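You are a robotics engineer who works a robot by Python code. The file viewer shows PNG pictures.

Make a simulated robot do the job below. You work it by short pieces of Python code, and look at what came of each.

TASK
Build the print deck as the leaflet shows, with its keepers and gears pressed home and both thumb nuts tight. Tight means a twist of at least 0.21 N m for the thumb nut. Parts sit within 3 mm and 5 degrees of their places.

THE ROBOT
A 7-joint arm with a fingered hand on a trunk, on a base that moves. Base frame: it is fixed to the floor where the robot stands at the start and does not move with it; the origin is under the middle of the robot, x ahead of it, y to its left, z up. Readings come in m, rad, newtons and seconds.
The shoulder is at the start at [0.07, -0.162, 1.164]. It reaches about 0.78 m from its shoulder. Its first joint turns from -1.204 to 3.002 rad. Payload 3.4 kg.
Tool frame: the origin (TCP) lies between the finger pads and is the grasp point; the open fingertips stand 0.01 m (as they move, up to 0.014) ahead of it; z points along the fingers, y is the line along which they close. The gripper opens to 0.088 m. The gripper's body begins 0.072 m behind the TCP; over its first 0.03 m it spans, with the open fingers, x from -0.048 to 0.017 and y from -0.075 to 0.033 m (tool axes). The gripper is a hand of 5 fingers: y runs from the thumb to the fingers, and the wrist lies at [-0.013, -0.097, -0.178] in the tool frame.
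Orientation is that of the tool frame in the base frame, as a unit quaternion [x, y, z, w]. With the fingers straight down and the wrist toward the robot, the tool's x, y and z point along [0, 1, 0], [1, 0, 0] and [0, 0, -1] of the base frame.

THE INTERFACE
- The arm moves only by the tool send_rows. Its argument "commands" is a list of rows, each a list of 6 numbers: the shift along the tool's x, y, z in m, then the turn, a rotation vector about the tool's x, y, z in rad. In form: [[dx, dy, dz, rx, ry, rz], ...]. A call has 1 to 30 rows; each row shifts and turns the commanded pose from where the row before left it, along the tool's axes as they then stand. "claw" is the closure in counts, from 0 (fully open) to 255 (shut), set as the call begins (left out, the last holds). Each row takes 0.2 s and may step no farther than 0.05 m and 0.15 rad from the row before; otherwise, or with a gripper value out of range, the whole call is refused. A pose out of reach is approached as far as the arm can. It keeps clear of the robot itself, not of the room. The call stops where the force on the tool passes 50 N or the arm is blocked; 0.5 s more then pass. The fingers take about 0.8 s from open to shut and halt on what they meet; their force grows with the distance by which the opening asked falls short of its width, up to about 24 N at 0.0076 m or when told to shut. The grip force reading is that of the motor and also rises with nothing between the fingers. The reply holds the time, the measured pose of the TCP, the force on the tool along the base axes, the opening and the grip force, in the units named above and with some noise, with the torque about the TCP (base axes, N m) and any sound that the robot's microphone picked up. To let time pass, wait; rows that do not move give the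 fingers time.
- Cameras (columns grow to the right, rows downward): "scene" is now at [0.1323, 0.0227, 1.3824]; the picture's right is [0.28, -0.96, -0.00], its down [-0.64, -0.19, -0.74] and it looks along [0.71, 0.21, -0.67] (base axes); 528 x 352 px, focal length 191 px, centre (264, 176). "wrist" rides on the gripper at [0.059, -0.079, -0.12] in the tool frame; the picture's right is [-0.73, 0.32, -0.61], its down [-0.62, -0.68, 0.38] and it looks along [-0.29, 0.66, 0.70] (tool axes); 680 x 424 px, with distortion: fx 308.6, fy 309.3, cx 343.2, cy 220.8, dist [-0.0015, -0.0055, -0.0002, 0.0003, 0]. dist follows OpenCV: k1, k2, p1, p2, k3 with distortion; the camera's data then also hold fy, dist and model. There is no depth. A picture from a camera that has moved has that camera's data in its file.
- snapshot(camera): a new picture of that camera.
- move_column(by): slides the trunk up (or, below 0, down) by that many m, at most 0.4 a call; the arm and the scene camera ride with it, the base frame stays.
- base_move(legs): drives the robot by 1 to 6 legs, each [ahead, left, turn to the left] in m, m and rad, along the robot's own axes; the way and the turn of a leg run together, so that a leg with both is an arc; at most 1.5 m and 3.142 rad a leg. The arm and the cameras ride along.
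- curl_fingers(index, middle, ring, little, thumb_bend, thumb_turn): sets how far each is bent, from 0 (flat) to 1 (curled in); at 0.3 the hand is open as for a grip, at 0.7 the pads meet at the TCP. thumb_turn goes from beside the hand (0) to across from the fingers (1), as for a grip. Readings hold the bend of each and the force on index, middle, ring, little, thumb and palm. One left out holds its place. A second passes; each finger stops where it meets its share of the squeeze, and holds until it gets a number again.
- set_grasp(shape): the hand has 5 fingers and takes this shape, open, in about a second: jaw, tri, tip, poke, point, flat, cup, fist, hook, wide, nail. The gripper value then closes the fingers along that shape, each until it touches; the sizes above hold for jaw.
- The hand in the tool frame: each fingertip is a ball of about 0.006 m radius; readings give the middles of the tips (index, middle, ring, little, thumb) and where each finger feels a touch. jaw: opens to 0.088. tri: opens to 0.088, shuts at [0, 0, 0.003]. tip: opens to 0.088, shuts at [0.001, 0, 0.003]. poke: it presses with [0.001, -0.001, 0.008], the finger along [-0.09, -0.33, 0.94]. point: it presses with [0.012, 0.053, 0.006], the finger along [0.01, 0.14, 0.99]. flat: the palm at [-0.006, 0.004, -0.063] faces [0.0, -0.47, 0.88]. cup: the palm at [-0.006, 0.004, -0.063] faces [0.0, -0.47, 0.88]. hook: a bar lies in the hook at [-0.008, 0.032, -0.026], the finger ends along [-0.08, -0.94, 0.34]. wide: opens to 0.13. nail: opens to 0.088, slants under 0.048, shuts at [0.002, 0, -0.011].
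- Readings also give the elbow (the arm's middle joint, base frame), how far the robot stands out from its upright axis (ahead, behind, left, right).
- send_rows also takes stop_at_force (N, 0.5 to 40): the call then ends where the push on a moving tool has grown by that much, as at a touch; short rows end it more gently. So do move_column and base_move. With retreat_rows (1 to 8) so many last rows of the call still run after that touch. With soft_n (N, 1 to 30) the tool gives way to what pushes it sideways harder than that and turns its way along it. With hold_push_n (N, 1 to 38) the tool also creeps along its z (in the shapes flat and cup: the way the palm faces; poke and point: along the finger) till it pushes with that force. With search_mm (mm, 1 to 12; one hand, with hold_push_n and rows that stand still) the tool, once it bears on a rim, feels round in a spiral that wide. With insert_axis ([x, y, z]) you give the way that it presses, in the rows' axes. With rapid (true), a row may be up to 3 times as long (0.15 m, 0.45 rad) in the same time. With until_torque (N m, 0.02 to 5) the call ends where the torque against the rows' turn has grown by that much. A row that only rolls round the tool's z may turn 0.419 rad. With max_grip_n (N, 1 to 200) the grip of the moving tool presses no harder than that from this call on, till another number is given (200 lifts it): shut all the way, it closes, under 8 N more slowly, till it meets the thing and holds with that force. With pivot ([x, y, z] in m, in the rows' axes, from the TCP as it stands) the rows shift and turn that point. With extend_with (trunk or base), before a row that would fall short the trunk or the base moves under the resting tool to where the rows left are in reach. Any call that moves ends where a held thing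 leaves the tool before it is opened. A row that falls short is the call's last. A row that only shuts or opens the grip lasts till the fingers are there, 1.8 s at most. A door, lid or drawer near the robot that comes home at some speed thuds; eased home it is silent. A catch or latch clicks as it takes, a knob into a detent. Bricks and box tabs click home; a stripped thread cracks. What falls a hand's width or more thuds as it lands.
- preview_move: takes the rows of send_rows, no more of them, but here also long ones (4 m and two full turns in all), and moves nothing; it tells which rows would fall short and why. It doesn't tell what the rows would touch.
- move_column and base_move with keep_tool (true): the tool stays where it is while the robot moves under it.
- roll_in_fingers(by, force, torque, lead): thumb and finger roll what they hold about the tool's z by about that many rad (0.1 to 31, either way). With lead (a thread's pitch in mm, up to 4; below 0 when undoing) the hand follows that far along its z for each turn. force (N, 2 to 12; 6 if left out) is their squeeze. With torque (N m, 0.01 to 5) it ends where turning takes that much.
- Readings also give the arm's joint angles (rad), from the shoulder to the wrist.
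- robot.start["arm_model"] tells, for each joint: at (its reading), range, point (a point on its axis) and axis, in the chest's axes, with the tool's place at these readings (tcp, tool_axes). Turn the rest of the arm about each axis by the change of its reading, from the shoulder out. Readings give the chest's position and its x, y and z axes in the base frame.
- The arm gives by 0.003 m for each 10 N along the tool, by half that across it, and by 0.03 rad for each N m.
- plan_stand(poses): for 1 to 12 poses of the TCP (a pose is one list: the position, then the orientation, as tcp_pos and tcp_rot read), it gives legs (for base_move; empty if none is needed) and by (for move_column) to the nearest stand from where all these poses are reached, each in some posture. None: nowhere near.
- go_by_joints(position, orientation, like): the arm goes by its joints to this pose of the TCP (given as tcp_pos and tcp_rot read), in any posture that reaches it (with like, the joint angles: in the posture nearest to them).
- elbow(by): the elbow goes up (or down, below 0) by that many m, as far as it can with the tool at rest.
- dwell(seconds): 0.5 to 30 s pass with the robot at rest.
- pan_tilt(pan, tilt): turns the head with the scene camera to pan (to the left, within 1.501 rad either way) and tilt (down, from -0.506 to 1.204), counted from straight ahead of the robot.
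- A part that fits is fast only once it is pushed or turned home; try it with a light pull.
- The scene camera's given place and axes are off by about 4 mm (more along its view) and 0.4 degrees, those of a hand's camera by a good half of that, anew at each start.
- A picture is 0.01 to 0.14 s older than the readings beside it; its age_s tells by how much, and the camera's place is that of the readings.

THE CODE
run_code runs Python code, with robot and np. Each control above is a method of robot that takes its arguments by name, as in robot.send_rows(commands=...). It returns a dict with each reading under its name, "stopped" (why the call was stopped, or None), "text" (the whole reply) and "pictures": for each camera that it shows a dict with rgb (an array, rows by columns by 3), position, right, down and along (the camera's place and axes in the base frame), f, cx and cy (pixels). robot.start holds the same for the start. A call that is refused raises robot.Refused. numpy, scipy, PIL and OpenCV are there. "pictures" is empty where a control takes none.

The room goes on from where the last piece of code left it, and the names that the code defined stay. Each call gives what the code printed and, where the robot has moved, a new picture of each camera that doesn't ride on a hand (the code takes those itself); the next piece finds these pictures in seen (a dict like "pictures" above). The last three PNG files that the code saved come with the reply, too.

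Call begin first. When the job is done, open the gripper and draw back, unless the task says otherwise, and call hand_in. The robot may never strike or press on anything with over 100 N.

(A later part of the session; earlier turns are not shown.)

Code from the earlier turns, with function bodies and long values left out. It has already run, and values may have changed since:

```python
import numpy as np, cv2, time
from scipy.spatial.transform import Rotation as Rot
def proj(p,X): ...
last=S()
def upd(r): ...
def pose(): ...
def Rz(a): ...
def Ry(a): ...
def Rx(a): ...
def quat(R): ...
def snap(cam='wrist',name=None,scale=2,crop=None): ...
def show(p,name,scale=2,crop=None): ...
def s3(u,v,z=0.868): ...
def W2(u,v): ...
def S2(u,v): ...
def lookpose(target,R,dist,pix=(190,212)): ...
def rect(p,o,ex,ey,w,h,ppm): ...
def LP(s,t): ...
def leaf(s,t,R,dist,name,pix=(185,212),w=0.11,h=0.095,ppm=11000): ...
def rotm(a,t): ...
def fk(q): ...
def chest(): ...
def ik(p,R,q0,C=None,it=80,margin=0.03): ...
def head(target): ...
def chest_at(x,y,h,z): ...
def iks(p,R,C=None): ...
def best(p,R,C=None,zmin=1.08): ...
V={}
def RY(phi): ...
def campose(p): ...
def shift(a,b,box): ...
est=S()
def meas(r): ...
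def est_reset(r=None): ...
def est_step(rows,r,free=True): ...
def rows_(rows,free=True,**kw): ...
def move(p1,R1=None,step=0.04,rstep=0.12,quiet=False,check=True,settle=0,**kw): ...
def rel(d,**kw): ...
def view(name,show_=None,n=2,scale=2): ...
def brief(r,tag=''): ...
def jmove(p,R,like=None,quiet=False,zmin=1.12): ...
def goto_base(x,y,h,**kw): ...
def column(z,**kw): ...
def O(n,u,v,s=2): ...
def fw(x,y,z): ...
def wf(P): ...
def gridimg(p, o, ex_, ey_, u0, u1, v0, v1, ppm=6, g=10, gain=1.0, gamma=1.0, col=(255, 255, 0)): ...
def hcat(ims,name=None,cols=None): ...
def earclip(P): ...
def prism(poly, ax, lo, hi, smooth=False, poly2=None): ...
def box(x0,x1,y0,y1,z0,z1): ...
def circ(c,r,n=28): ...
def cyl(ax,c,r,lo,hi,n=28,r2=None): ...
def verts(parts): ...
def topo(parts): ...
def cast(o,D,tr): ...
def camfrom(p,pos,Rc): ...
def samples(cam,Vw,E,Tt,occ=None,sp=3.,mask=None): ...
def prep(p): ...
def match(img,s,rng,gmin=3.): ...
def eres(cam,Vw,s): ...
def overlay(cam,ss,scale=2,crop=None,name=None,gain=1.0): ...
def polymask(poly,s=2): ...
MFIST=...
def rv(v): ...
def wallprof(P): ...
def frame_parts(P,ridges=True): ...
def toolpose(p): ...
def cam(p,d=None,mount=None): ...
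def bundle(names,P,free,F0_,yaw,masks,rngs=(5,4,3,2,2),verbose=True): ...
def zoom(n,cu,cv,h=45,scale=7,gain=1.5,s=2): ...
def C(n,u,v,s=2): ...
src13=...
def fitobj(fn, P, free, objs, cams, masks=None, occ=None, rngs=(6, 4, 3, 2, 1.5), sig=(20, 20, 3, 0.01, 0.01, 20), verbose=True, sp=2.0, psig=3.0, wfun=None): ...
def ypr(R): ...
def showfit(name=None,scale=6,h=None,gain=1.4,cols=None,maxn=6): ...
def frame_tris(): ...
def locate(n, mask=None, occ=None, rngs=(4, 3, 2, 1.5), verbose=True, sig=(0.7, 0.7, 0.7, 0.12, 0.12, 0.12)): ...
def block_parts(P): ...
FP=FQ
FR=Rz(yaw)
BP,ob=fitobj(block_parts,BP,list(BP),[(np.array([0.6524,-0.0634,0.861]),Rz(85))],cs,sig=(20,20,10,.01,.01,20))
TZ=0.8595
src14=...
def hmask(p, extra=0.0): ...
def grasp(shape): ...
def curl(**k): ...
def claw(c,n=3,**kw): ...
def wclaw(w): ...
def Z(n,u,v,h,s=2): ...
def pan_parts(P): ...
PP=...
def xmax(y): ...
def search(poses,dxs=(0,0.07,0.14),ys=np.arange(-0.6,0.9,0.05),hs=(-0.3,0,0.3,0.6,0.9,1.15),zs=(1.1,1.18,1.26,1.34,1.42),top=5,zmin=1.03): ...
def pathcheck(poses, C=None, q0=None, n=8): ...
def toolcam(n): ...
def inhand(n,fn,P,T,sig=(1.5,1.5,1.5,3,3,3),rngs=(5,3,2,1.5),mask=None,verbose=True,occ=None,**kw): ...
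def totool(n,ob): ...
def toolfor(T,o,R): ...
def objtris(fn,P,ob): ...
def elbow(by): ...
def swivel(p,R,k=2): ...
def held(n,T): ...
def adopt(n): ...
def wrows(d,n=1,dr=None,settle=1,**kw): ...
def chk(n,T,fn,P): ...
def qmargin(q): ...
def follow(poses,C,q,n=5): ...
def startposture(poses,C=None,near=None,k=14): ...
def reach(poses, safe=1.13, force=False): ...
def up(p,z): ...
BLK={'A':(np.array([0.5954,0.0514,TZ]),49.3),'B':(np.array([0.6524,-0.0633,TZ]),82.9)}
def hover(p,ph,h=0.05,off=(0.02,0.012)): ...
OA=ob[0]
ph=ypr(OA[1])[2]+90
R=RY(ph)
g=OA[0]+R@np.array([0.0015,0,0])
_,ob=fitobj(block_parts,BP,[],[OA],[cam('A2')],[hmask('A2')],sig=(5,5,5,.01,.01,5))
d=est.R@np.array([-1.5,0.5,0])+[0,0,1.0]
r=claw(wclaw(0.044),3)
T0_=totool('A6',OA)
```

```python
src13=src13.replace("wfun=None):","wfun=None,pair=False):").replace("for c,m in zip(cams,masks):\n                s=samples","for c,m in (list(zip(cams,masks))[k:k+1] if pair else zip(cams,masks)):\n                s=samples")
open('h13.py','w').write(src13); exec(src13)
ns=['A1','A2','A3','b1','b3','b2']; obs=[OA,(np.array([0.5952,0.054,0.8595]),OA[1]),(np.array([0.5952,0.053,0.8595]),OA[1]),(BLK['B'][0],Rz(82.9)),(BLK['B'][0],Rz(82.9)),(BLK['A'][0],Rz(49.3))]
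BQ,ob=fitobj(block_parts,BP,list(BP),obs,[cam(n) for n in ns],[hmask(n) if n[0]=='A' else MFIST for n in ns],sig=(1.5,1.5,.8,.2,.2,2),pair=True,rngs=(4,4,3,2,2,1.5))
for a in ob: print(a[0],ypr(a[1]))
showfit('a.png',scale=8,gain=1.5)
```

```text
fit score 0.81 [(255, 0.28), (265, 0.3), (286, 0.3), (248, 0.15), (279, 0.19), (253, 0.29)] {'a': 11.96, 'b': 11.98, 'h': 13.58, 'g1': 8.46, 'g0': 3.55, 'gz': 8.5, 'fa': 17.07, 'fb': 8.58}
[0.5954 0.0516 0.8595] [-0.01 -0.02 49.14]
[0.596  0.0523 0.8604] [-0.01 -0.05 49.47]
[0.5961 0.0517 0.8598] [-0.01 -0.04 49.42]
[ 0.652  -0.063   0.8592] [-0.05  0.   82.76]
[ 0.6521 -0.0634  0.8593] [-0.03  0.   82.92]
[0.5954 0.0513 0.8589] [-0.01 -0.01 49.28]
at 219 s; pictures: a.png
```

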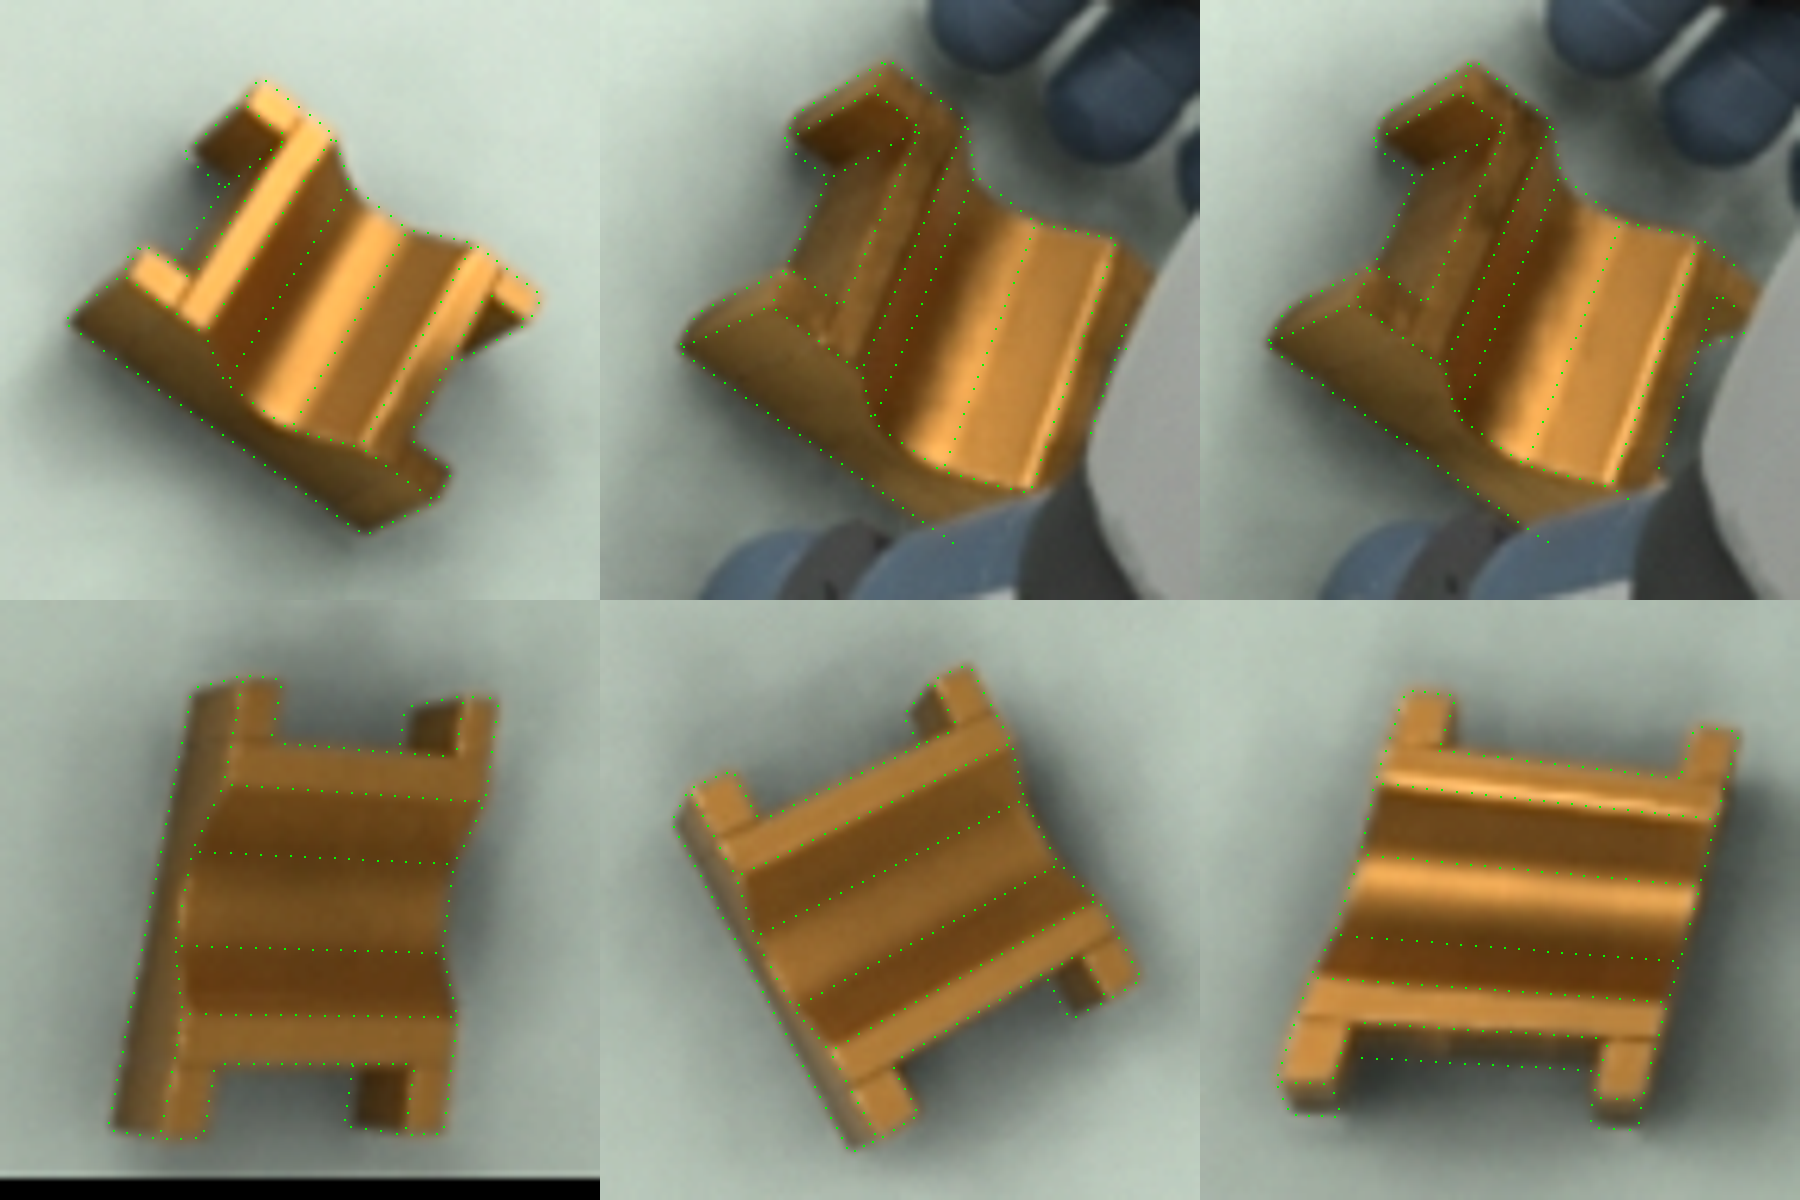

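```python
src18=r'''
def block_parts(P):
    a,b,h=P['a'],P['b'],P['h']; c=P['c']; g=P['gz']
    half=[(a-c,0),(a,1.7*c),(a,h),(P['g1'],h),(3.9,g+1.7),(2.0,g+0.4)]
    pr=half+[(0,g)]+[(-x,z) for x,z in half[::-1]]
    fl=lambda sy:[(sy*(P['fb']+P['fc']),0),(sy*b,0),(sy*b,h),(sy*P['fb'],h),(sy*P['fb'],1.7*P['fc'])]
    return [prism(pr,'y',-b,b)]+[prism(fl(sy),'x',sx*(a-0.01),sx*P['fa']) for sx in (1,-1) for sy in (1,-1)]
'''
open('h18.py','w').write(src18); exec(src18)
BP=dict(a=12,b=12,h=13.7,g1=8.46,gz=7.2,fa=17.05,fb=8.58,c=1.2,fc=1.0)
BP,ob=fitobj(block_parts,BP,list(BP),ob,[cam(n) for n in ns],[hmask(n) if n[0]=='A' else MFIST for n in ns],sig=(1.5,1.5,.5,.2,.2,2),pair=True,rngs=(3,2,2,1.5))
print([a[0][2].round(4) for a in ob])
_,ob=fitobj(block_parts,BP,[],[OA],[cam('A6')],[hmask('A6')],sig=(5,5,.3,.01,.01,10)); OA=ob[0]; print(OA[0],ypr(OA[1]))
R=RY(ypr(OA[1])[2]+90); g=OA[0]+R@np.array([0.008,0,0])
move(up(g,TZ+0.02),R,step=0.02,settle=1,quiet=True)
r=move(up(g,TZ+0.005),R,step=0.003,stop_at_force=2.5)
view('A2'); TA=inhand('A2',block_parts,BP,totool('A2',OA),sig=(1,1,.7,.3,.3,1))
```

```text
fit score 0.92 [(221, 0.23), (227, 0.22), (246, 0.22), (213, 0.1), (231, 0.15), (205, 0.23)] {'a': 11.97, 'b': 11.95, 'h': 13.72, 'g1': 8.45, 'gz': 7.5, 'fa': 17.03, 'fb': 8.53, 'c': 0.39, 'fc': 1.04}
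[np.float64(0.8596), np.float64(0.8606), np.float64(0.8598), np.float64(0.8591), np.float64(0.8594), np.float64(0.8587)]
 fit score 0.47 [(236, 0.78)] {}
[0.5965 0.051  0.8596] [-0.   -0.   51.48]
 t=221.8 p=[0.5907, 0.0444, 0.8708] F=[0.4, -0.3, -0.3] T=[0.01, 0.0, 0.02] w=0.0439 ff=[0.1, 0.1, 0.0, 0.0, 0.1, 0.0] stop=stopped in row 6: the force on the tool changed by as much as was asked; the commanded pose now lies on the row's line, as far along as the tool got
   > stopped in row 6: the force on the tool changed by as much as was asked; the commanded pose now lies on the row's line, as far along as the tool got
   err mm [-0.8 -0.4  6.3] deg [ 0.1   0.05 -0.14] q [-0.169, 1.227, -0.977, 1.353, -0.71, 0.686, 0.679]
 fit score 0.78 [(184, 0.31)] {}
 inhand [-8.14 -2.22 11.51] d [ 0.26 -2.17  0.7  -0.05 -0.06 -0.43] sd [0.23 0.32 0.5  0.28 0.28 0.4 ]
at 222 s; pictures: scene
```

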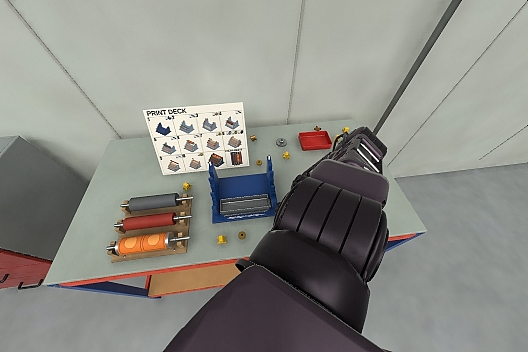

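```python
wrows(est.R@np.array([0,-2.0,0]))
r=claw(255,4,max_grip_n=10); brief(r); print(r['fingertips']); view('A4')
TA=inhand('A4',block_parts,BP,(np.array([-0.008,0,0.011]),TA[1]),sig=(1,1,.7,2,2,2))
r=wrows([0,0,30],n=3); brief(r); print(r['fingertips']); view('A5')
TA=inhand('A5',block_parts,BP,TA,sig=(1,1,.7,3,3,3)); print(ypr(TA[1]))
hcat([zoom('A5',650,560,55,6),showfit(scale=6,h=55)],'a.png')
```

```text
t=224.5 p=[0.5909, 0.0421, 0.8705] F=[-0.7, 0.7, 1.5] T=[-0.03, 0.01, 0.01] w=0.0181 ff=[6.6, 2.2, 1.4, 0.0, 9.5, 0.0] stop=None
   > mean force: [0.13, 0.36, 1.19]
   > touch: [[0.0046, 0.0111, 0.004], [-0.0097, 0.0086, 0.004], [-0.0239, 0.0068, -0.0002], -, [0.0016, -0.0146, 0.0017]]
[[0.0059, 0.0129, 0.0034], [-0.0105, 0.0125, 0.0038], [-0.0231, 0.0128, 0.0001], [-0.0361, 0.0086, -0.0102], [0.0008, -0.019, 0.0024]]
 fit score 0.68 [(92, 0.41)] {}
 inhand [-8.39 -1.45 11.4 ] d [-0.39 -1.45  0.4  -0.15 -0.5   2.63] sd [0.4  0.48 0.62 0.83 1.21 0.9 ]
 t=225.4 p=[0.5914, 0.0435, 0.9004] F=[1.9, 0.2, -0.9] T=[0.02, 0.01, 0.03] w=0.018 ff=[5.8, 2.1, 1.3, 0.1, 9.4, 0.0] stop=None
   > touch: [[0.0047, 0.0101, 0.0033], [-0.0087, 0.0079, 0.0039], [-0.0229, 0.0078, 0.0], -, [0.001, -0.0152, 0.0016]]
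[[0.0059, 0.0129, 0.0034], [-0.0105, 0.0125, 0.0038], [-0.0231, 0.0128, 0.0001], [-0.0361, 0.0086, -0.0102], [0.0008, -0.019, 0.0024]]
 fit score 0.93 [(87, 0.25)] {}
 inhand [-8.65 -2.35 11.54] d [-0.26 -0.89  0.15  0.16  0.99  2.98] sd [0.31 0.48 0.61 0.91 0.92 0.73]
[ 179.86   -0.45 -175.05]
at 225 s; pictures: scene, a.png
```

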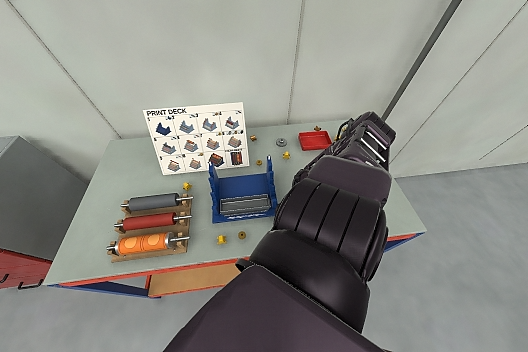

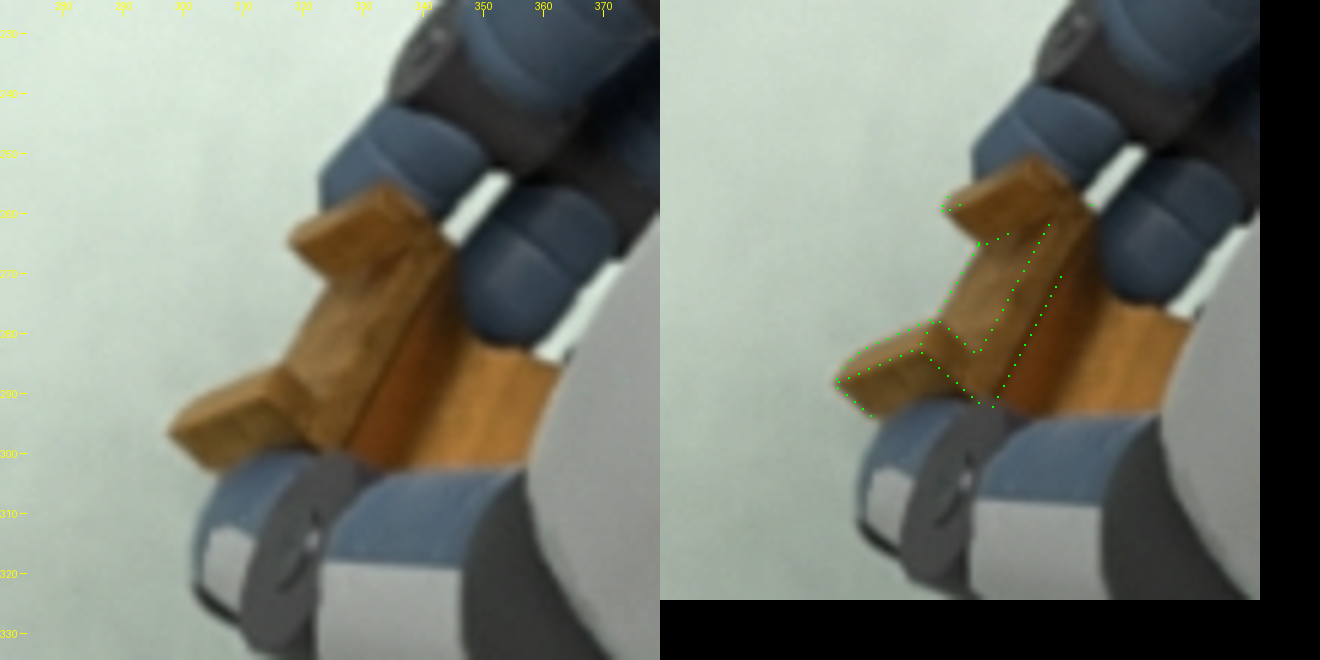

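```python
src14=src14.replace("def hmask(p,extra=0.0):","def hmask(p,extra=0.0,fingers=True):").replace("        if i<4:\n","        if i<4:\n            if not fingers: continue\n")
open('h14.py','w').write(src14); exec(src14)
r=curl(little=0.25); brief(r); print(r['fingertips'],r['bend'])
view('A5'); TA=inhand('A5',block_parts,BP,TA,sig=(1,1,.5,2,2,3),mask=hmask('A5',fingers=False)); print(ypr(TA[1])); showfit('b.png',scale=8)
def slot(k,side,dz=0): return fw(FP['c%d'%k],120*side,FP['z%d'%k]+dz)
def nearR(Rg,T,Rnow,sym=(0,180)):
    return min([Rg@Rz(a) for a in sym],key=lambda Rr: Rot.from_matrix(Rr@T[1].T@Rnow.T).magnitude())
Rg=nearR(FR,TA,RY(90)); Pt,Rt=toolfor(TA,slot(3,1,34),Rg); print(Pt,ypr(Rt))
move(up(est.p,1.13),quiet=True)
reach([(up(Pt,1.13),Rt),(Pt+[0,0,-0.035],Rt)])
move(Pt+[0,0,0.012],Rt,settle=1); view('A7','a.png')
```

```text
t=226.5 p=[0.5915, 0.0434, 0.9001] F=[-0.7, -0.5, -0.7] T=[-0.01, 0.0, -0.04] w=0.0178 ff=[4.4, 2.7, 1.8, 0.1, 9.0, 0.0] stop=None
   > mean force: [-0.05, -0.16, -0.81]
   > touch: [[0.0049, 0.0097, 0.0027], [-0.0092, 0.0094, 0.0044], [-0.023, 0.0068, 0.0004], -, [0.0006, -0.0137, 0.0014]]
[[0.0052, 0.0139, 0.0028], [-0.0105, 0.0125, 0.0038], [-0.0231, 0.0128, 0.0001], [-0.0364, 0.0253, -0.0094], [0.0012, -0.0173, 0.0022]] [0.63, 0.64, 0.65, 0.53, 0.58, 1.0]
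 fit score 0.8 [(138, 0.24)] {}
 inhand [-8.63 -2.29 11.54] d [ 0.01  0.05 -0.    0.64  0.5   0.93] sd [0.25 0.36 0.44 0.86 0.72 0.43]
[ 179.18   -0.89 -174.11]
[0.7736 0.3381 1.0258] [ 179.27    0.97 -172.39]
reach: straight -1 joint 0.55 [ 0.93  1.22 -1.1   1.55 -1.39  0.87  2.45]
 t=233.1 p=[0.774, 0.3385, 1.0388] F=[-1.0, -0.4, -0.6] T=[0.01, 0.07, -0.01] w=0.0177 ff=[4.7, 2.6, 1.7, 0.0, 8.8, 0.0] stop=None
   > touch: [[0.0052, 0.0095, 0.0031], [-0.0098, 0.01, 0.0035], [-0.0226, 0.0073, 0.0], -, [0.0001, -0.014, 0.0017]]
   err mm [0.4 0.4 1. ] deg [0.13 0.01 0.07] q [0.733, 1.101, -1.082, 1.37, -1.358, 0.714, 2.26]
at 233 s; pictures: scene, b.png, a.png
```

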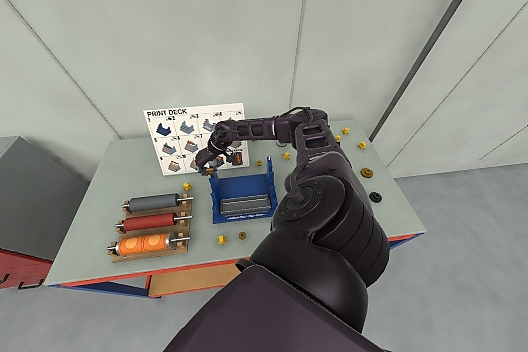

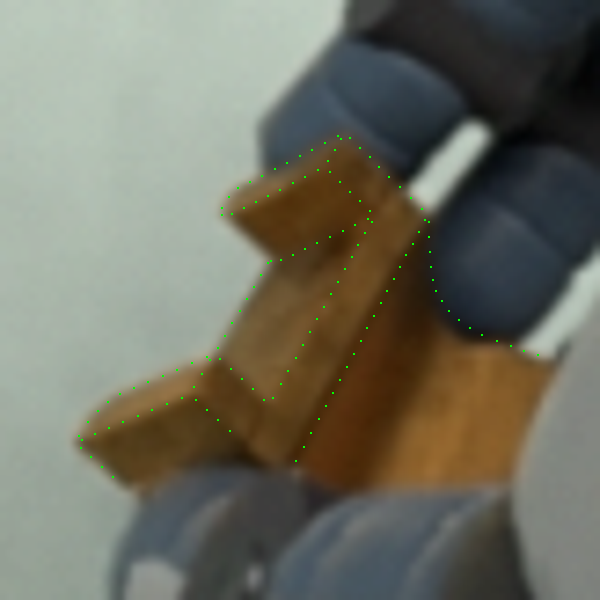

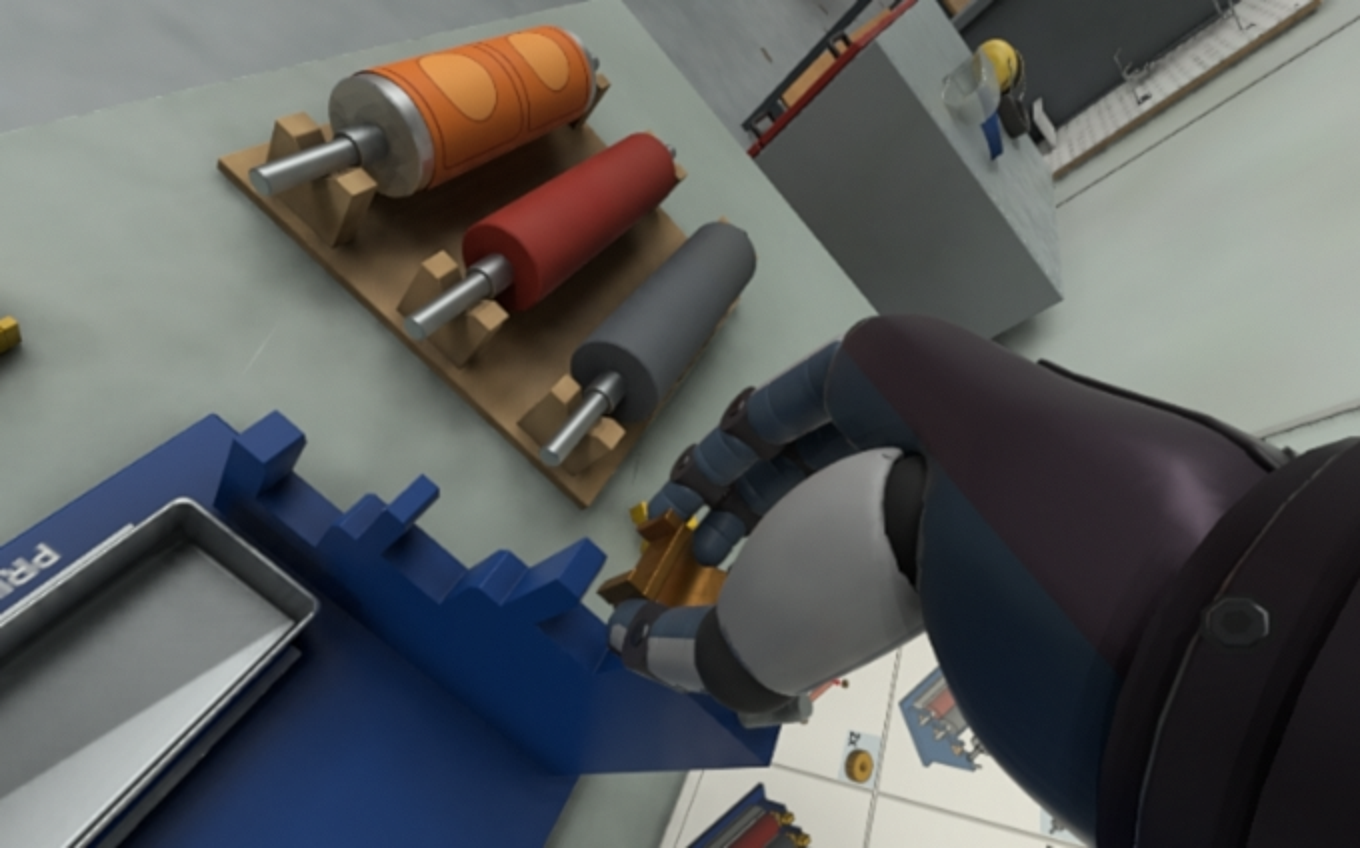

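```python
src19=r'''
PLACED=[]
def scene_occ(extra=None):
    L=[objtris(*a) for a in PLACED]+([extra] if extra is not None else [])
    return np.concatenate(L) if L else None
def adopt(n): est.p,est.R=V[n]['tp'][0].copy(),V[n]['tp'][1].copy(); est.v=0.08
def held(n,T): 
    P,R=V[n].get('tp') or toolpose(V[n]); return P+R@T[0],R@T[1]
def wrows(d,n=1,dr=None,settle=1,**kw):
    R=est.R; w=np.zeros(3) if dr is None else R.T@np.radians(dr)
    return rows_([list(R.T@np.array(d)/1000/n)+list(w/n)]*n+[[0]*6]*settle,**kw)
def where(T,fn,P,o,Rg,n='sv',hsig=None,pr=True):
    view(n); m=hmask(n,0.001)
    c=locate(n,m,occ=scene_occ(objtris(fn,P,held(n,T))),verbose=False,sig=(1,1,1,.15,.15,.15))
    if hsig is not None:
        T2=inhand(n,fn,P,T,sig=hsig,mask=hmask(n,fingers=False),verbose=False,rngs=(3,2,1.5))
        if pr: print('   inhand score',round(fitobj.score,2),'d',fitobj.x.round(2))
        if fitobj.score>0.6: T=T2
    h=held(n,T); e=FR.T@(h[0]-o)*1000; er=np.degrees(Rot.from_matrix(FR.T@h[1]@Rg.T@FR).as_rotvec())
    if pr: print('  off mm',e.round(2),'deg',er.round(2),'| loc d',locate.d.round(2),'F',last.r['contact_force'])
    return e,er,T
def servo(T,fn,P,o,Rg,tol=0.3,rtol=0.6,it=5,hsig=None,gain=0.8,ztol=1.0,axis=2):
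    for i in range(it):
        e,er,T=where(T,fn,P,o,Rg,hsig=hsig if i==0 else None)
        lat=np.delete(e,axis)
        if np.abs(lat).max()<tol and abs(e[axis])<ztol and np.abs(er).max()<rtol: break
        if i==it-1: break
        dr=-er*(np.abs(er)>0.35); g=gain if np.abs(lat).max()>0.8 else 0.7
        d=-e*g; d[axis]=-e[axis]; d=FR@d; dr=FR@dr
        d=d-np.cross(np.radians(dr),est.R@T[0])*1000
        wrows(d,n=int(max(1,np.ceil(np.linalg.norm(d)/10),np.ceil(np.linalg.norm(dr)/5))),dr=dr,settle=2)
    return e,er,T
'''
open('h19.py','w').write(src19); exec(src19)
PLACED.append((pan_parts,PP,(fw(55,0.5,0.5),FR)))
e,er,TA=servo(TA,block_parts,BP,slot(3,1,33),Rg,hsig=(.7,.7,.4,1,1,1.5))
hcat([overlay(cam('sv'),[locate.s],6,(250,220,390,360),gain=1.5)],'a.png')
```

```text
inhand score 0.75 d [ 0.07 -0.04  0.08  0.12 -0.31  0.24]
  off mm [-0.19 -0.62 13.35] deg [ 0.01 -0.33 -0.2 ] | loc d [-0.32 -0.35  0.11 -0.05 -0.01 -0.01] F [-1.0, -0.4, -0.6]
  off mm [ 0.19 -0.94 -0.85] deg [ 0.03 -0.28 -0.2 ] | loc d [-0.21 -1.01 -0.43 -0.04  0.02 -0.05] F [0.8, -0.1, -0.6]
  off mm [-0.35  0.17  0.27] deg [-0.02 -0.33 -0.2 ] | loc d [-0.74 -0.27 -0.45 -0.02 -0.02  0.02] F [0.0, 0.9, 0.0]
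  off mm [0.4  0.77 0.35] deg [ 0.04 -0.33 -0.21] | loc d [-0.47 -0.28 -0.   -0.07 -0.02 -0.01] F [0.3, -0.2, -0.3]
  off mm [ 0.35 -0.08 -0.63] deg [ 0.02 -0.29 -0.19] | loc d [-0.16 -0.26 -0.33 -0.02  0.   -0.05] F [-0.2, -0.2, -1.3]
at 236 s; pictures: scene, a.png
```

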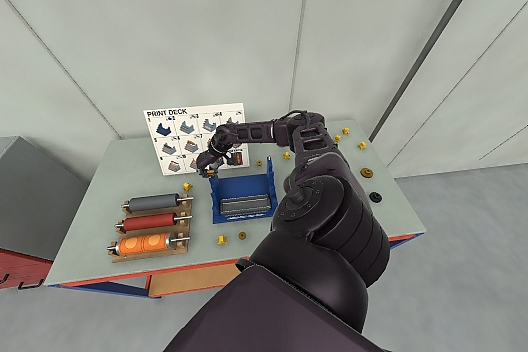

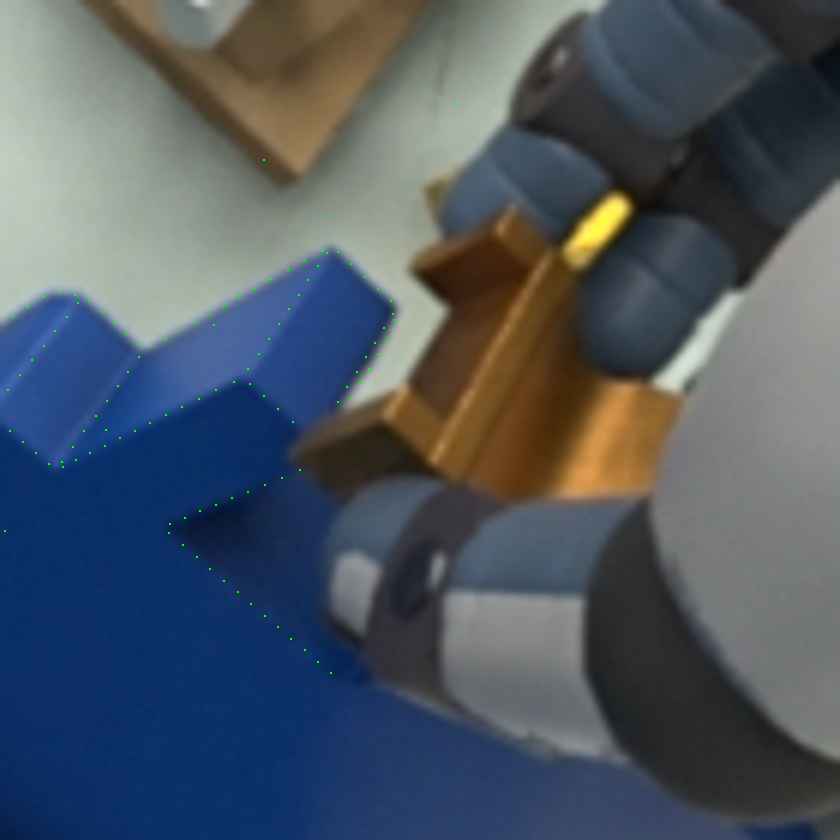

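```python
r=wrows([0,0,-14],n=7,settle=0,stop_at_force=3); brief(r)
e,er,_=where(TA,block_parts,BP,slot(3,1),Rg,hsig=(.7,.7,.4,1,1,1.5)); zoom('sv',650,580,70,6).save('a.png')
```

```text
t=237.8 p=[0.7748, 0.3393, 1.0123] F=[0.8, -0.5, -0.8] T=[0.0, 0.0, 0.04] w=0.0177 ff=[4.6, 2.6, 1.8, 0.0, 8.9, 0.0] stop=None
   > touch: [[0.0043, 0.0108, 0.0022], [-0.0101, 0.0091, 0.0042], [-0.0231, 0.008, 0.0001], -, [0.0001, -0.0134, 0.002]]
   inhand score 0.63 d [-0.12 -0.04  0.02  0.32 -0.12  0.21]
  off mm [ 0.18  0.59 19.58] deg [-0.25 -0.47 -0.42] | loc d [-0.68 -0.07  0.27 -0.03 -0.02 -0.03] F [0.8, -0.5, -0.8]
at 238 s; pictures: scene, a.png
```

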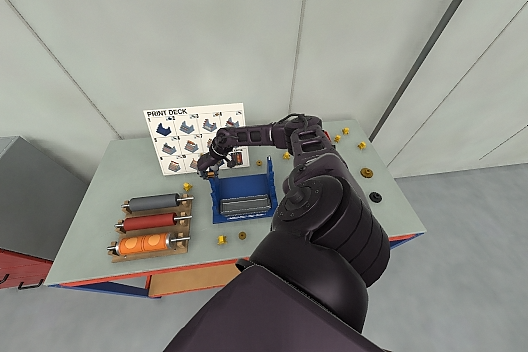

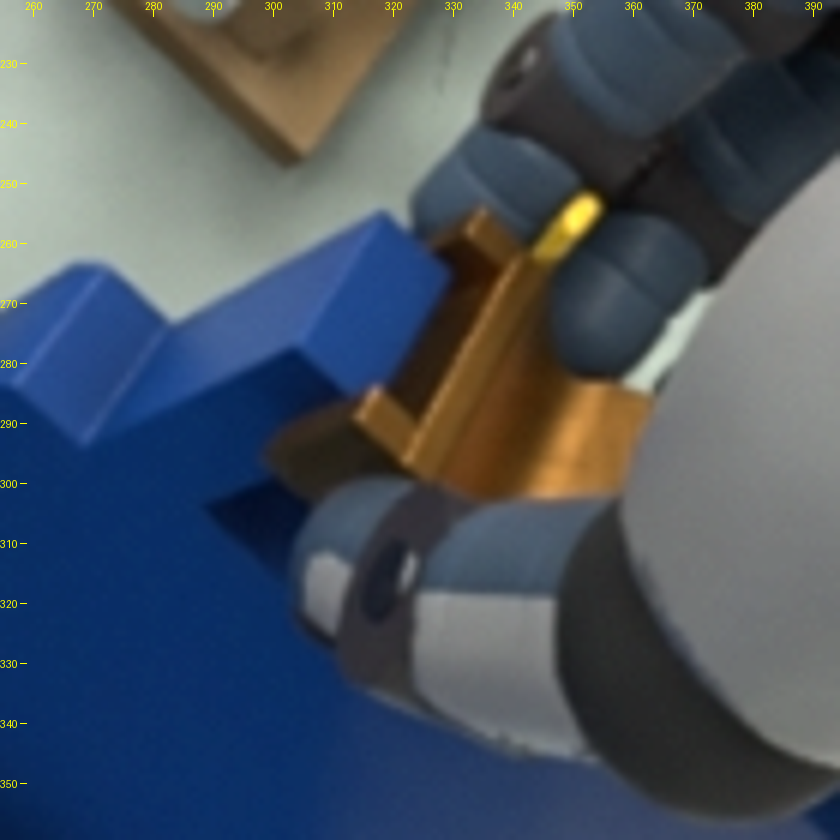

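```python
r=wrows([0,-0.3,-23],n=10,settle=0,stop_at_force=4); brief(r)
e,er,_=where(TA,block_parts,BP,slot(3,1),Rg)
if e[2]<2:
    r=claw(wclaw(0.038),3); brief(r); wrows([0,0,50],n=3); view('A8')
    c=locate('A8',hmask('A8'),occ=scene_occ()); _,ob=fitobj(block_parts,BP,[],[(slot(3,1),FR)],[c],[hmask('A8')],occ=frame_tris(),sig=(.5,.5,3,2,2,2)); print(FR.T@(ob[0][0]-slot(3,1))*1000,ypr(FR.T@ob[0][1]))
    showfit('a.png',h=60)
```

```text
t=240.6 p=[0.7744, 0.3385, 0.9915] F=[-1.3, 0.5, -0.9] T=[0.03, -0.01, 0.01] w=0.0177 ff=[4.7, 3.3, 2.2, 0.0, 8.8, 0.0] stop=stopped in row 10: the force on the tool changed by as much as was asked; the commanded pose now lies on the row's line, as far along as the tool got
   > touch: [[0.005, 0.0115, 0.0029], [-0.0104, 0.0096, 0.0043], [-0.0231, 0.0085, -0.0002], -, [0.0005, -0.0136, 0.0019]]
   > stopped in row 10: the force on the tool changed by as much as was asked; the commanded pose now lies on the row's line, as far along as the tool got
  off mm [ 0.71  0.03 -0.78] deg [ 0.09 -0.32 -0.16] | loc d [-0.05 -0.11 -0.42  0.01 -0.   -0.06] F [-1.3, 0.5, -0.9]
 t=242.1 p=[0.7746, 0.3367, 0.9915] F=[-0.1, 0.3, -0.2] T=[0.02, 0.01, 0.02] w=0.039 ff=[0.0, 0.1, 0.0, 0.0, 0.0, 0.0] stop=None
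   > mean force: [-0.21, 0.58, 0.5]
 locate A8 [-1.06 -0.65 -0.99 -0.02  0.02 -0.06] n 463 med 0.13
 fit score 0.85 [(120, 0.19)] {}
[ 0.3005 -0.1304  0.0243] [ 0.56 -0.21 -0.23]
at 243 s; pictures: scene, a.png
```

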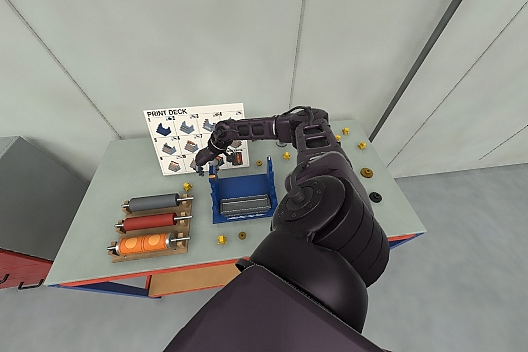

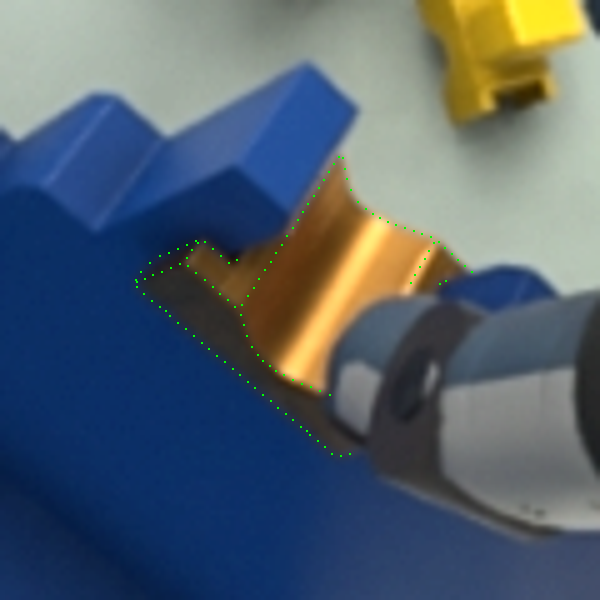

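```python
src20=r'''
def slot(k,side,dz=0): return fw(FP['c%d'%k],120*side,FP['z%d'%k]+dz)
def nearR(Rg,T,Rnow,sym=(0,180)):
    return min([Rg@Rz(a) for a in sym],key=lambda Rr: Rot.from_matrix(Rr@T[1].T@Rnow.T).magnitude())
def hover(p,ph,h=0.05,off=(0.02,0.012)): R=RY(ph); return np.array(p)-R@np.array([off[0],off[1],h]),R
def findflat(n,fn,P,p,yws,dr=0.003,cams=None,masks=None,zs=.3):
    cams=cams or [cam(n)]; masks=masks or [hmask(n)]; res=[]
    for yw in yws:
        for d in ([0,0],[dr,0],[-dr,0],[0,dr],[0,-dr]):
            try: _,ob=fitobj(fn,P,[],[(np.array([p[0]+d[0],p[1]+d[1],TZ]),Rz(yw))],cams,masks,sig=(20,20,zs,.01,.01,20),verbose=False)
            except Exception as ex_: continue
            res.append((fitobj.score,ob[0],fitobj.SS))
            if fitobj.score>0.85: break
        if res and res[-1][0]>0.85: break
    sc,ob,fitobj.SS=max(res,key=lambda a:a[0]); print(' found',ob[0],'yaw',ypr(ob[1])[2],'score',round(sc,2)); return ob,sc
def wrapto(a,ref,per=180): return a+per*np.round((ref-a)/per)
def goup(z=1.13):
    if est.p[2]<z-0.003: move(up(est.p,z),quiet=True)
def pick_block(p,yw,ph,safe=1.13,approach=True):
    H=hover(p,ph)
    if approach:
        goup(safe); reach([(up(H[0],safe),H[1]),H,(up(p,0.87),H[1])],safe=safe)
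    claw(wclaw(0.044),2); move(*H,settle=1,quiet=True); view('k1')
    ob,sc=findflat('k1',block_parts,BP,p,[yw,yw+8,yw-8])
    assert sc>0.7,'poor fit'
    R=RY(wrapto(ypr(ob[1])[2]+90,ph)+3); g=ob[0]+R@np.array([0.008,0.001,0])
    move(up(g,TZ+0.022),R,step=0.02,settle=1,quiet=True)
    r=rows_([[0,0,0.003,0,0,0]]*5,stop_at_force=2.5); print(' touch z',r['tcp_pos'][2],bool(r['stopped']))
    view('k2'); T=inhand('k2',block_parts,BP,totool('k2',ob),sig=(1.5,1.5,.7,.3,.3,1),mask=hmask('k2',fingers=False))
    assert r['stopped'] and r['tcp_pos'][2]<TZ+0.0135,'touched high'
    d=T[0]*1000-[-8.2,-1.0,0]; d[2]=0
    if fitobj.score>0.6 and np.abs(d).max()>0.8: wrows(est.R@d)
    r=claw(255,4,max_grip_n=10); print(' grip',r['gripper_width'],r['finger forces'])
    r=wrows([0,0,30],n=3); r=curl(little=0.25); print(' held',r['gripper_width'],r['finger forces']); view('k3')
    T=(np.array([-0.0085,-0.002,0.0114]),rv([0,0,np.radians(3)])@T[1])
    for i in range(2): T=inhand('k3',block_parts,BP,T,sig=(1,1,.5,2,2,3),mask=hmask('k3',fingers=False))
    print(' tilt',ypr(T[1])); return T
def place_block(T,k,side,safe=1.13):
    Rg=nearR(FR,T,RY(90)); Pt,Rt=toolfor(T,slot(k,side,33),Rg)
    goup(safe); reach([(up(Pt,safe),Rt),(Pt+[0,0,-0.035],Rt)],safe=safe)
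    move(Pt+[0,0,0.045],Rt,settle=1,quiet=True)
    e,er,T=servo(T,block_parts,BP,slot(k,side,75),Rg,hsig=(.7,.7,.4,1,1,1.5),tol=1.0,ztol=5,it=2)
    e,er,T=servo(T,block_parts,BP,slot(k,side,33),Rg,tol=0.4,ztol=1.5,it=6)
    r=wrows([0,0,-37],n=16,settle=0,stop_at_force=3.5)
    e,er,_=where(T,block_parts,BP,slot(k,side),Rg)
    if e[2]>2: brief(r); print('NOT DOWN'); zoom('sv',650,580,70,6).save('a.png'); return T,Rg,False
    release_block(k,side); return T,Rg,True
def release_block(k,side):
    r=claw(wclaw(0.038),3); wrows([0,0,50],n=3); view('k4')
    c=locate('k4',hmask('k4'),occ=scene_occ(),verbose=False); _,ob=fitobj(block_parts,BP,[],[(slot(k,side),FR)],[c],[hmask('k4')],occ=frame_tris(),sig=(.5,.5,3,2,2,2)); print(' seated',(FR.T@(ob[0][0]-slot(k,side))*1000).round(2),ypr(FR.T@ob[0][1]))
    showfit('a.png',h=50,scale=4); PLACED.append((block_parts,BP,(slot(k,side),FR)))
'''
open('h20.py','w').write(src20); exec(src20)
PLACED.append((block_parts,BP,(slot(3,1),FR)))
TA=pick_block(*BLK['B'],172.9); showfit('a.png',scale=5,h=45)
```

```text
reach: straight 0.15 joint 0.26 [ 0.12  1.98 -1.2   1.7  -0.65  1.15  0.3 ]
 found [ 0.6521 -0.0617  0.8596] yaw 82.84 score 0.94
 touch z 0.8702 True
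 fit score 0.87 [(178, 0.27)] {}
 inhand [-7.71  0.73 10.68] d [ 1.01 -0.01  0.1  -0.01 -0.09 -0.02] sd [0.24 0.33 0.49 0.28 0.28 0.39]
 grip 0.017 [7.3, 2.6, 1.5, 0.1, 10.1, 0.1]
 held 0.0179 [4.6, 3.1, 1.7, 0.0, 9.3, 0.1]
 fit score 0.76 [(137, 0.38)] {}
 inhand [-8.25 -1.54 11.46] d [ 0.25  0.46  0.06  1.61 -1.03  1.03] sd [0.25 0.37 0.44 0.9  0.81 0.47]
 fit score 0.74 [(137, 0.36)] {}
 inhand [-8.36 -1.52 11.53] d [-0.11  0.02  0.07  0.38 -0.48  0.11] sd [0.25 0.38 0.44 0.88 0.8  0.5 ]
 tilt [ 178.3     1.54 -172.99]
at 259 s; pictures: scene, a.png
```

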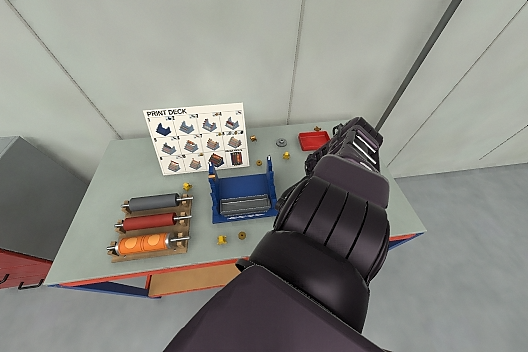

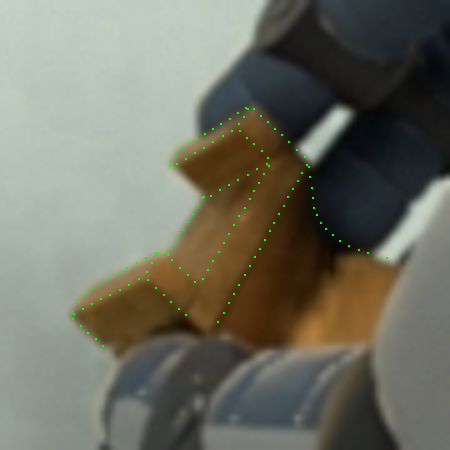

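```python
TA,Rg,ok=place_block(TA,2,1)
```

```text
reach: straight -1 joint 0.52 [ 1.56  1.29 -1.97  1.73 -1.19  0.58  2.48]
   inhand score 0.72 d [ 0.15 -0.09  0.11 -0.2   0.32  0.53]
  off mm [ 0.02 -0.81  3.16] deg [ 0.33  0.55 -0.36] | loc d [-0.12 -0.47  0.37 -0.03  0.02  0.04] F [0.9, 0.4, -1.2]
  off mm [ 0.02 -0.81 45.15] deg [ 0.33  0.55 -0.36] | loc d [-0.12 -0.46  0.36 -0.03  0.02  0.04] F [0.9, 0.4, -1.2]
  off mm [-0.4   0.32 -0.22] deg [ 0.19 -0.19 -0.28] | loc d [-0.34  0.09 -0.17  0.01 -0.02  0.  ] F [0.2, 0.4, -0.6]
  off mm [ 0.03  0.03 -0.07] deg [ 0.19 -0.21 -0.27] | loc d [-0.27 -0.02 -0.26  0.03 -0.01  0.02] F [-0.6, 1.1, -0.9]
  off mm [-0.07  0.14 -0.36] deg [ 0.3  -0.32 -0.22] | loc d [-1.01 -0.26  0.25 -0.   -0.04  0.04] F [0.1, 2.3, 0.4]
 fit score 0.83 [(121, 0.17)] {}
 seated [-0.1   0.13 -0.52] [ 0.25 -0.97 -0.41]
at 274 s; pictures: scene, a.png
```

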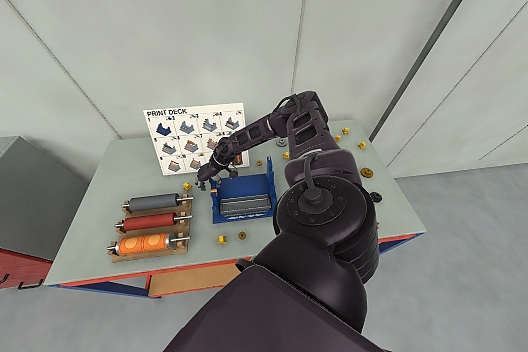

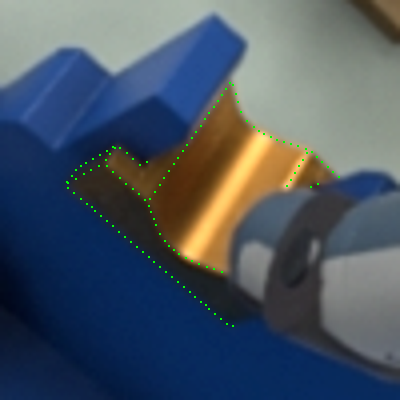

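```python
goup(1.15)
goto_base(0.16,-0.10,0.6)
reach([(np.array([0.66,-0.36,1.13]),RY(50)),(np.array([0.66,-0.36,1.03]),RY(50))]); move([0.66,-0.36,1.03],RY(50),settle=1,quiet=True); view('o1','a.png')
for nm,p in (('C',(0.574,-0.222)),('D',(0.572,-0.305))): print(proj(cam('o1'),[p[0],p[1],TZ+0.007])*2)
```

```text
base [0.159, -0.0971, 0.594] [0.7096, -0.0736, 1.149] None
reach: straight 0.07 joint 0.56 [ 0.36  2.   -1.37  1.8   0.29  0.36  1.15]
[205.2889 348.9208]
[191.5186 544.7985]
at 283 s; pictures: scene, a.png
```

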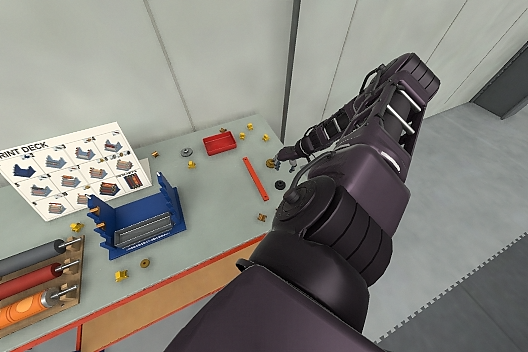

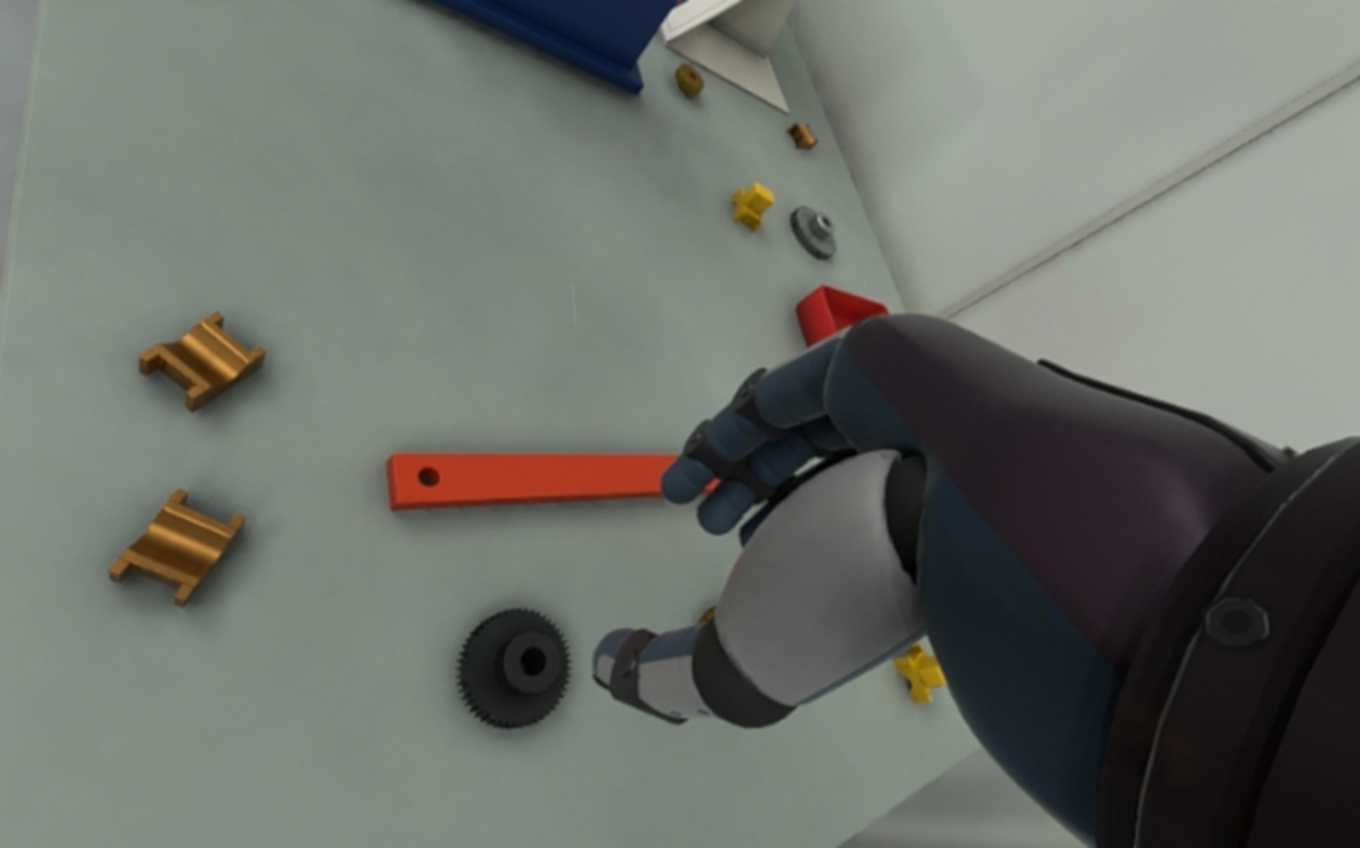

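```python
for nm,a in (('C',(203,360)),('D',(178,547))):
    ob,sc=findflat('o1',block_parts,BP,Z('o1',*a,0.008),[40,55,70,25,85]); BLK[nm]=(ob[0],ypr(ob[1])[2])
def standtest(sts,tasks):
    for st in sts:
        C_=chest_at(*st); print(st,[startposture([(up(p,max(1.13,p[2])),R),(p,R)],C_,k=10)[1] for p,R in tasks])
tasks=[(up(BLK[k][0],0.87),RY(BLK[k][1]+s)) for k in 'CD' for s in (90,-90)]+[(slot(1,1,11),RY(97)),(slot(3,-1,11),RY(97)),(slot(2,-1,11),RY(97))]
standtest([(0.16,-0.1,0.6,1.42),(0.21,-0.05,0.9,1.42),(0.21,-0.05,0.9,1.34),(0.21,-0.1,0.6,1.34),(0.21,0.0,0.9,1.36),(0.21,-0.15,0.9,1.34)],tasks)
```

```text
found [ 0.5736 -0.2275  0.8595] yaw 45.92 score 0.94
 found [ 0.5685 -0.3057  0.8595] yaw 59.23 score 0.99
(0.16, -0.1, 0.6, 1.42) [0.32, -1, 0.13, -1, -1, -1.0, -1.0]
(0.21, -0.05, 0.9, 1.42) [0.42, -1, 0.46, -1, -1.0, 0.53, 0.67]
(0.21, -0.05, 0.9, 1.34) [0.18, -1, 0.24, -1, 0.59, 0.45, 0.41]
(0.21, -0.1, 0.6, 1.34) [0.44, -1, 0.32, -1, -1.0, 0.52, 0.58]
(0.21, 0.0, 0.9, 1.36) [0.27, -1, 0.31, -1, 0.58, 0.3, 0.54]
(0.21, -0.15, 0.9, 1.34) [0.32, -1, 0.23, -1, -1.0, 0.58, 0.59]
at 283 s; pictures: none, as the robot has not moved
```

```python
goup(1.15); goto_base(0.21,-0.05,0.9)
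TA=pick_block(*BLK['C'],BLK['C'][1]+90); showfit('a.png',scale=4,h=45)
```

```text
base [0.2101, -0.0477, 0.904] [0.7646, -0.1469, 1.149] None
 found [ 0.574  -0.2262  0.8595] yaw 45.82 score 0.92
 touch z 0.8711 True
 fit score 0.8 [(187, 0.36)] {}
 inhand [-7.66  0.76 11.69] d [-0.22  0.24 -0.08 -0.03 -0.05 -0.02] sd [0.24 0.33 0.52 0.28 0.28 0.42]
 grip 0.0163 [7.7, 1.8, 1.7, 0.1, 10.3, 0.0]
 held 0.0178 [4.5, 3.2, 2.3, 0.1, 9.7, 0.0]
 fit score 0.73 [(143, 0.3)] {}
 inhand [-7.5  -2.24 11.67] d [ 1.   -0.24  0.27  1.26 -0.04  1.2 ] sd [0.24 0.36 0.44 0.79 0.75 0.45]
 fit score 0.7 [(144, 0.33)] {}
 inhand [-7.51 -2.26 11.76] d [-0.01 -0.02  0.1   0.3   0.04  0.1 ] sd [0.24 0.35 0.44 0.77 0.77 0.46]
 tilt [ 178.53    0.45 -172.49]
at 300 s; pictures: scene, a.png
```

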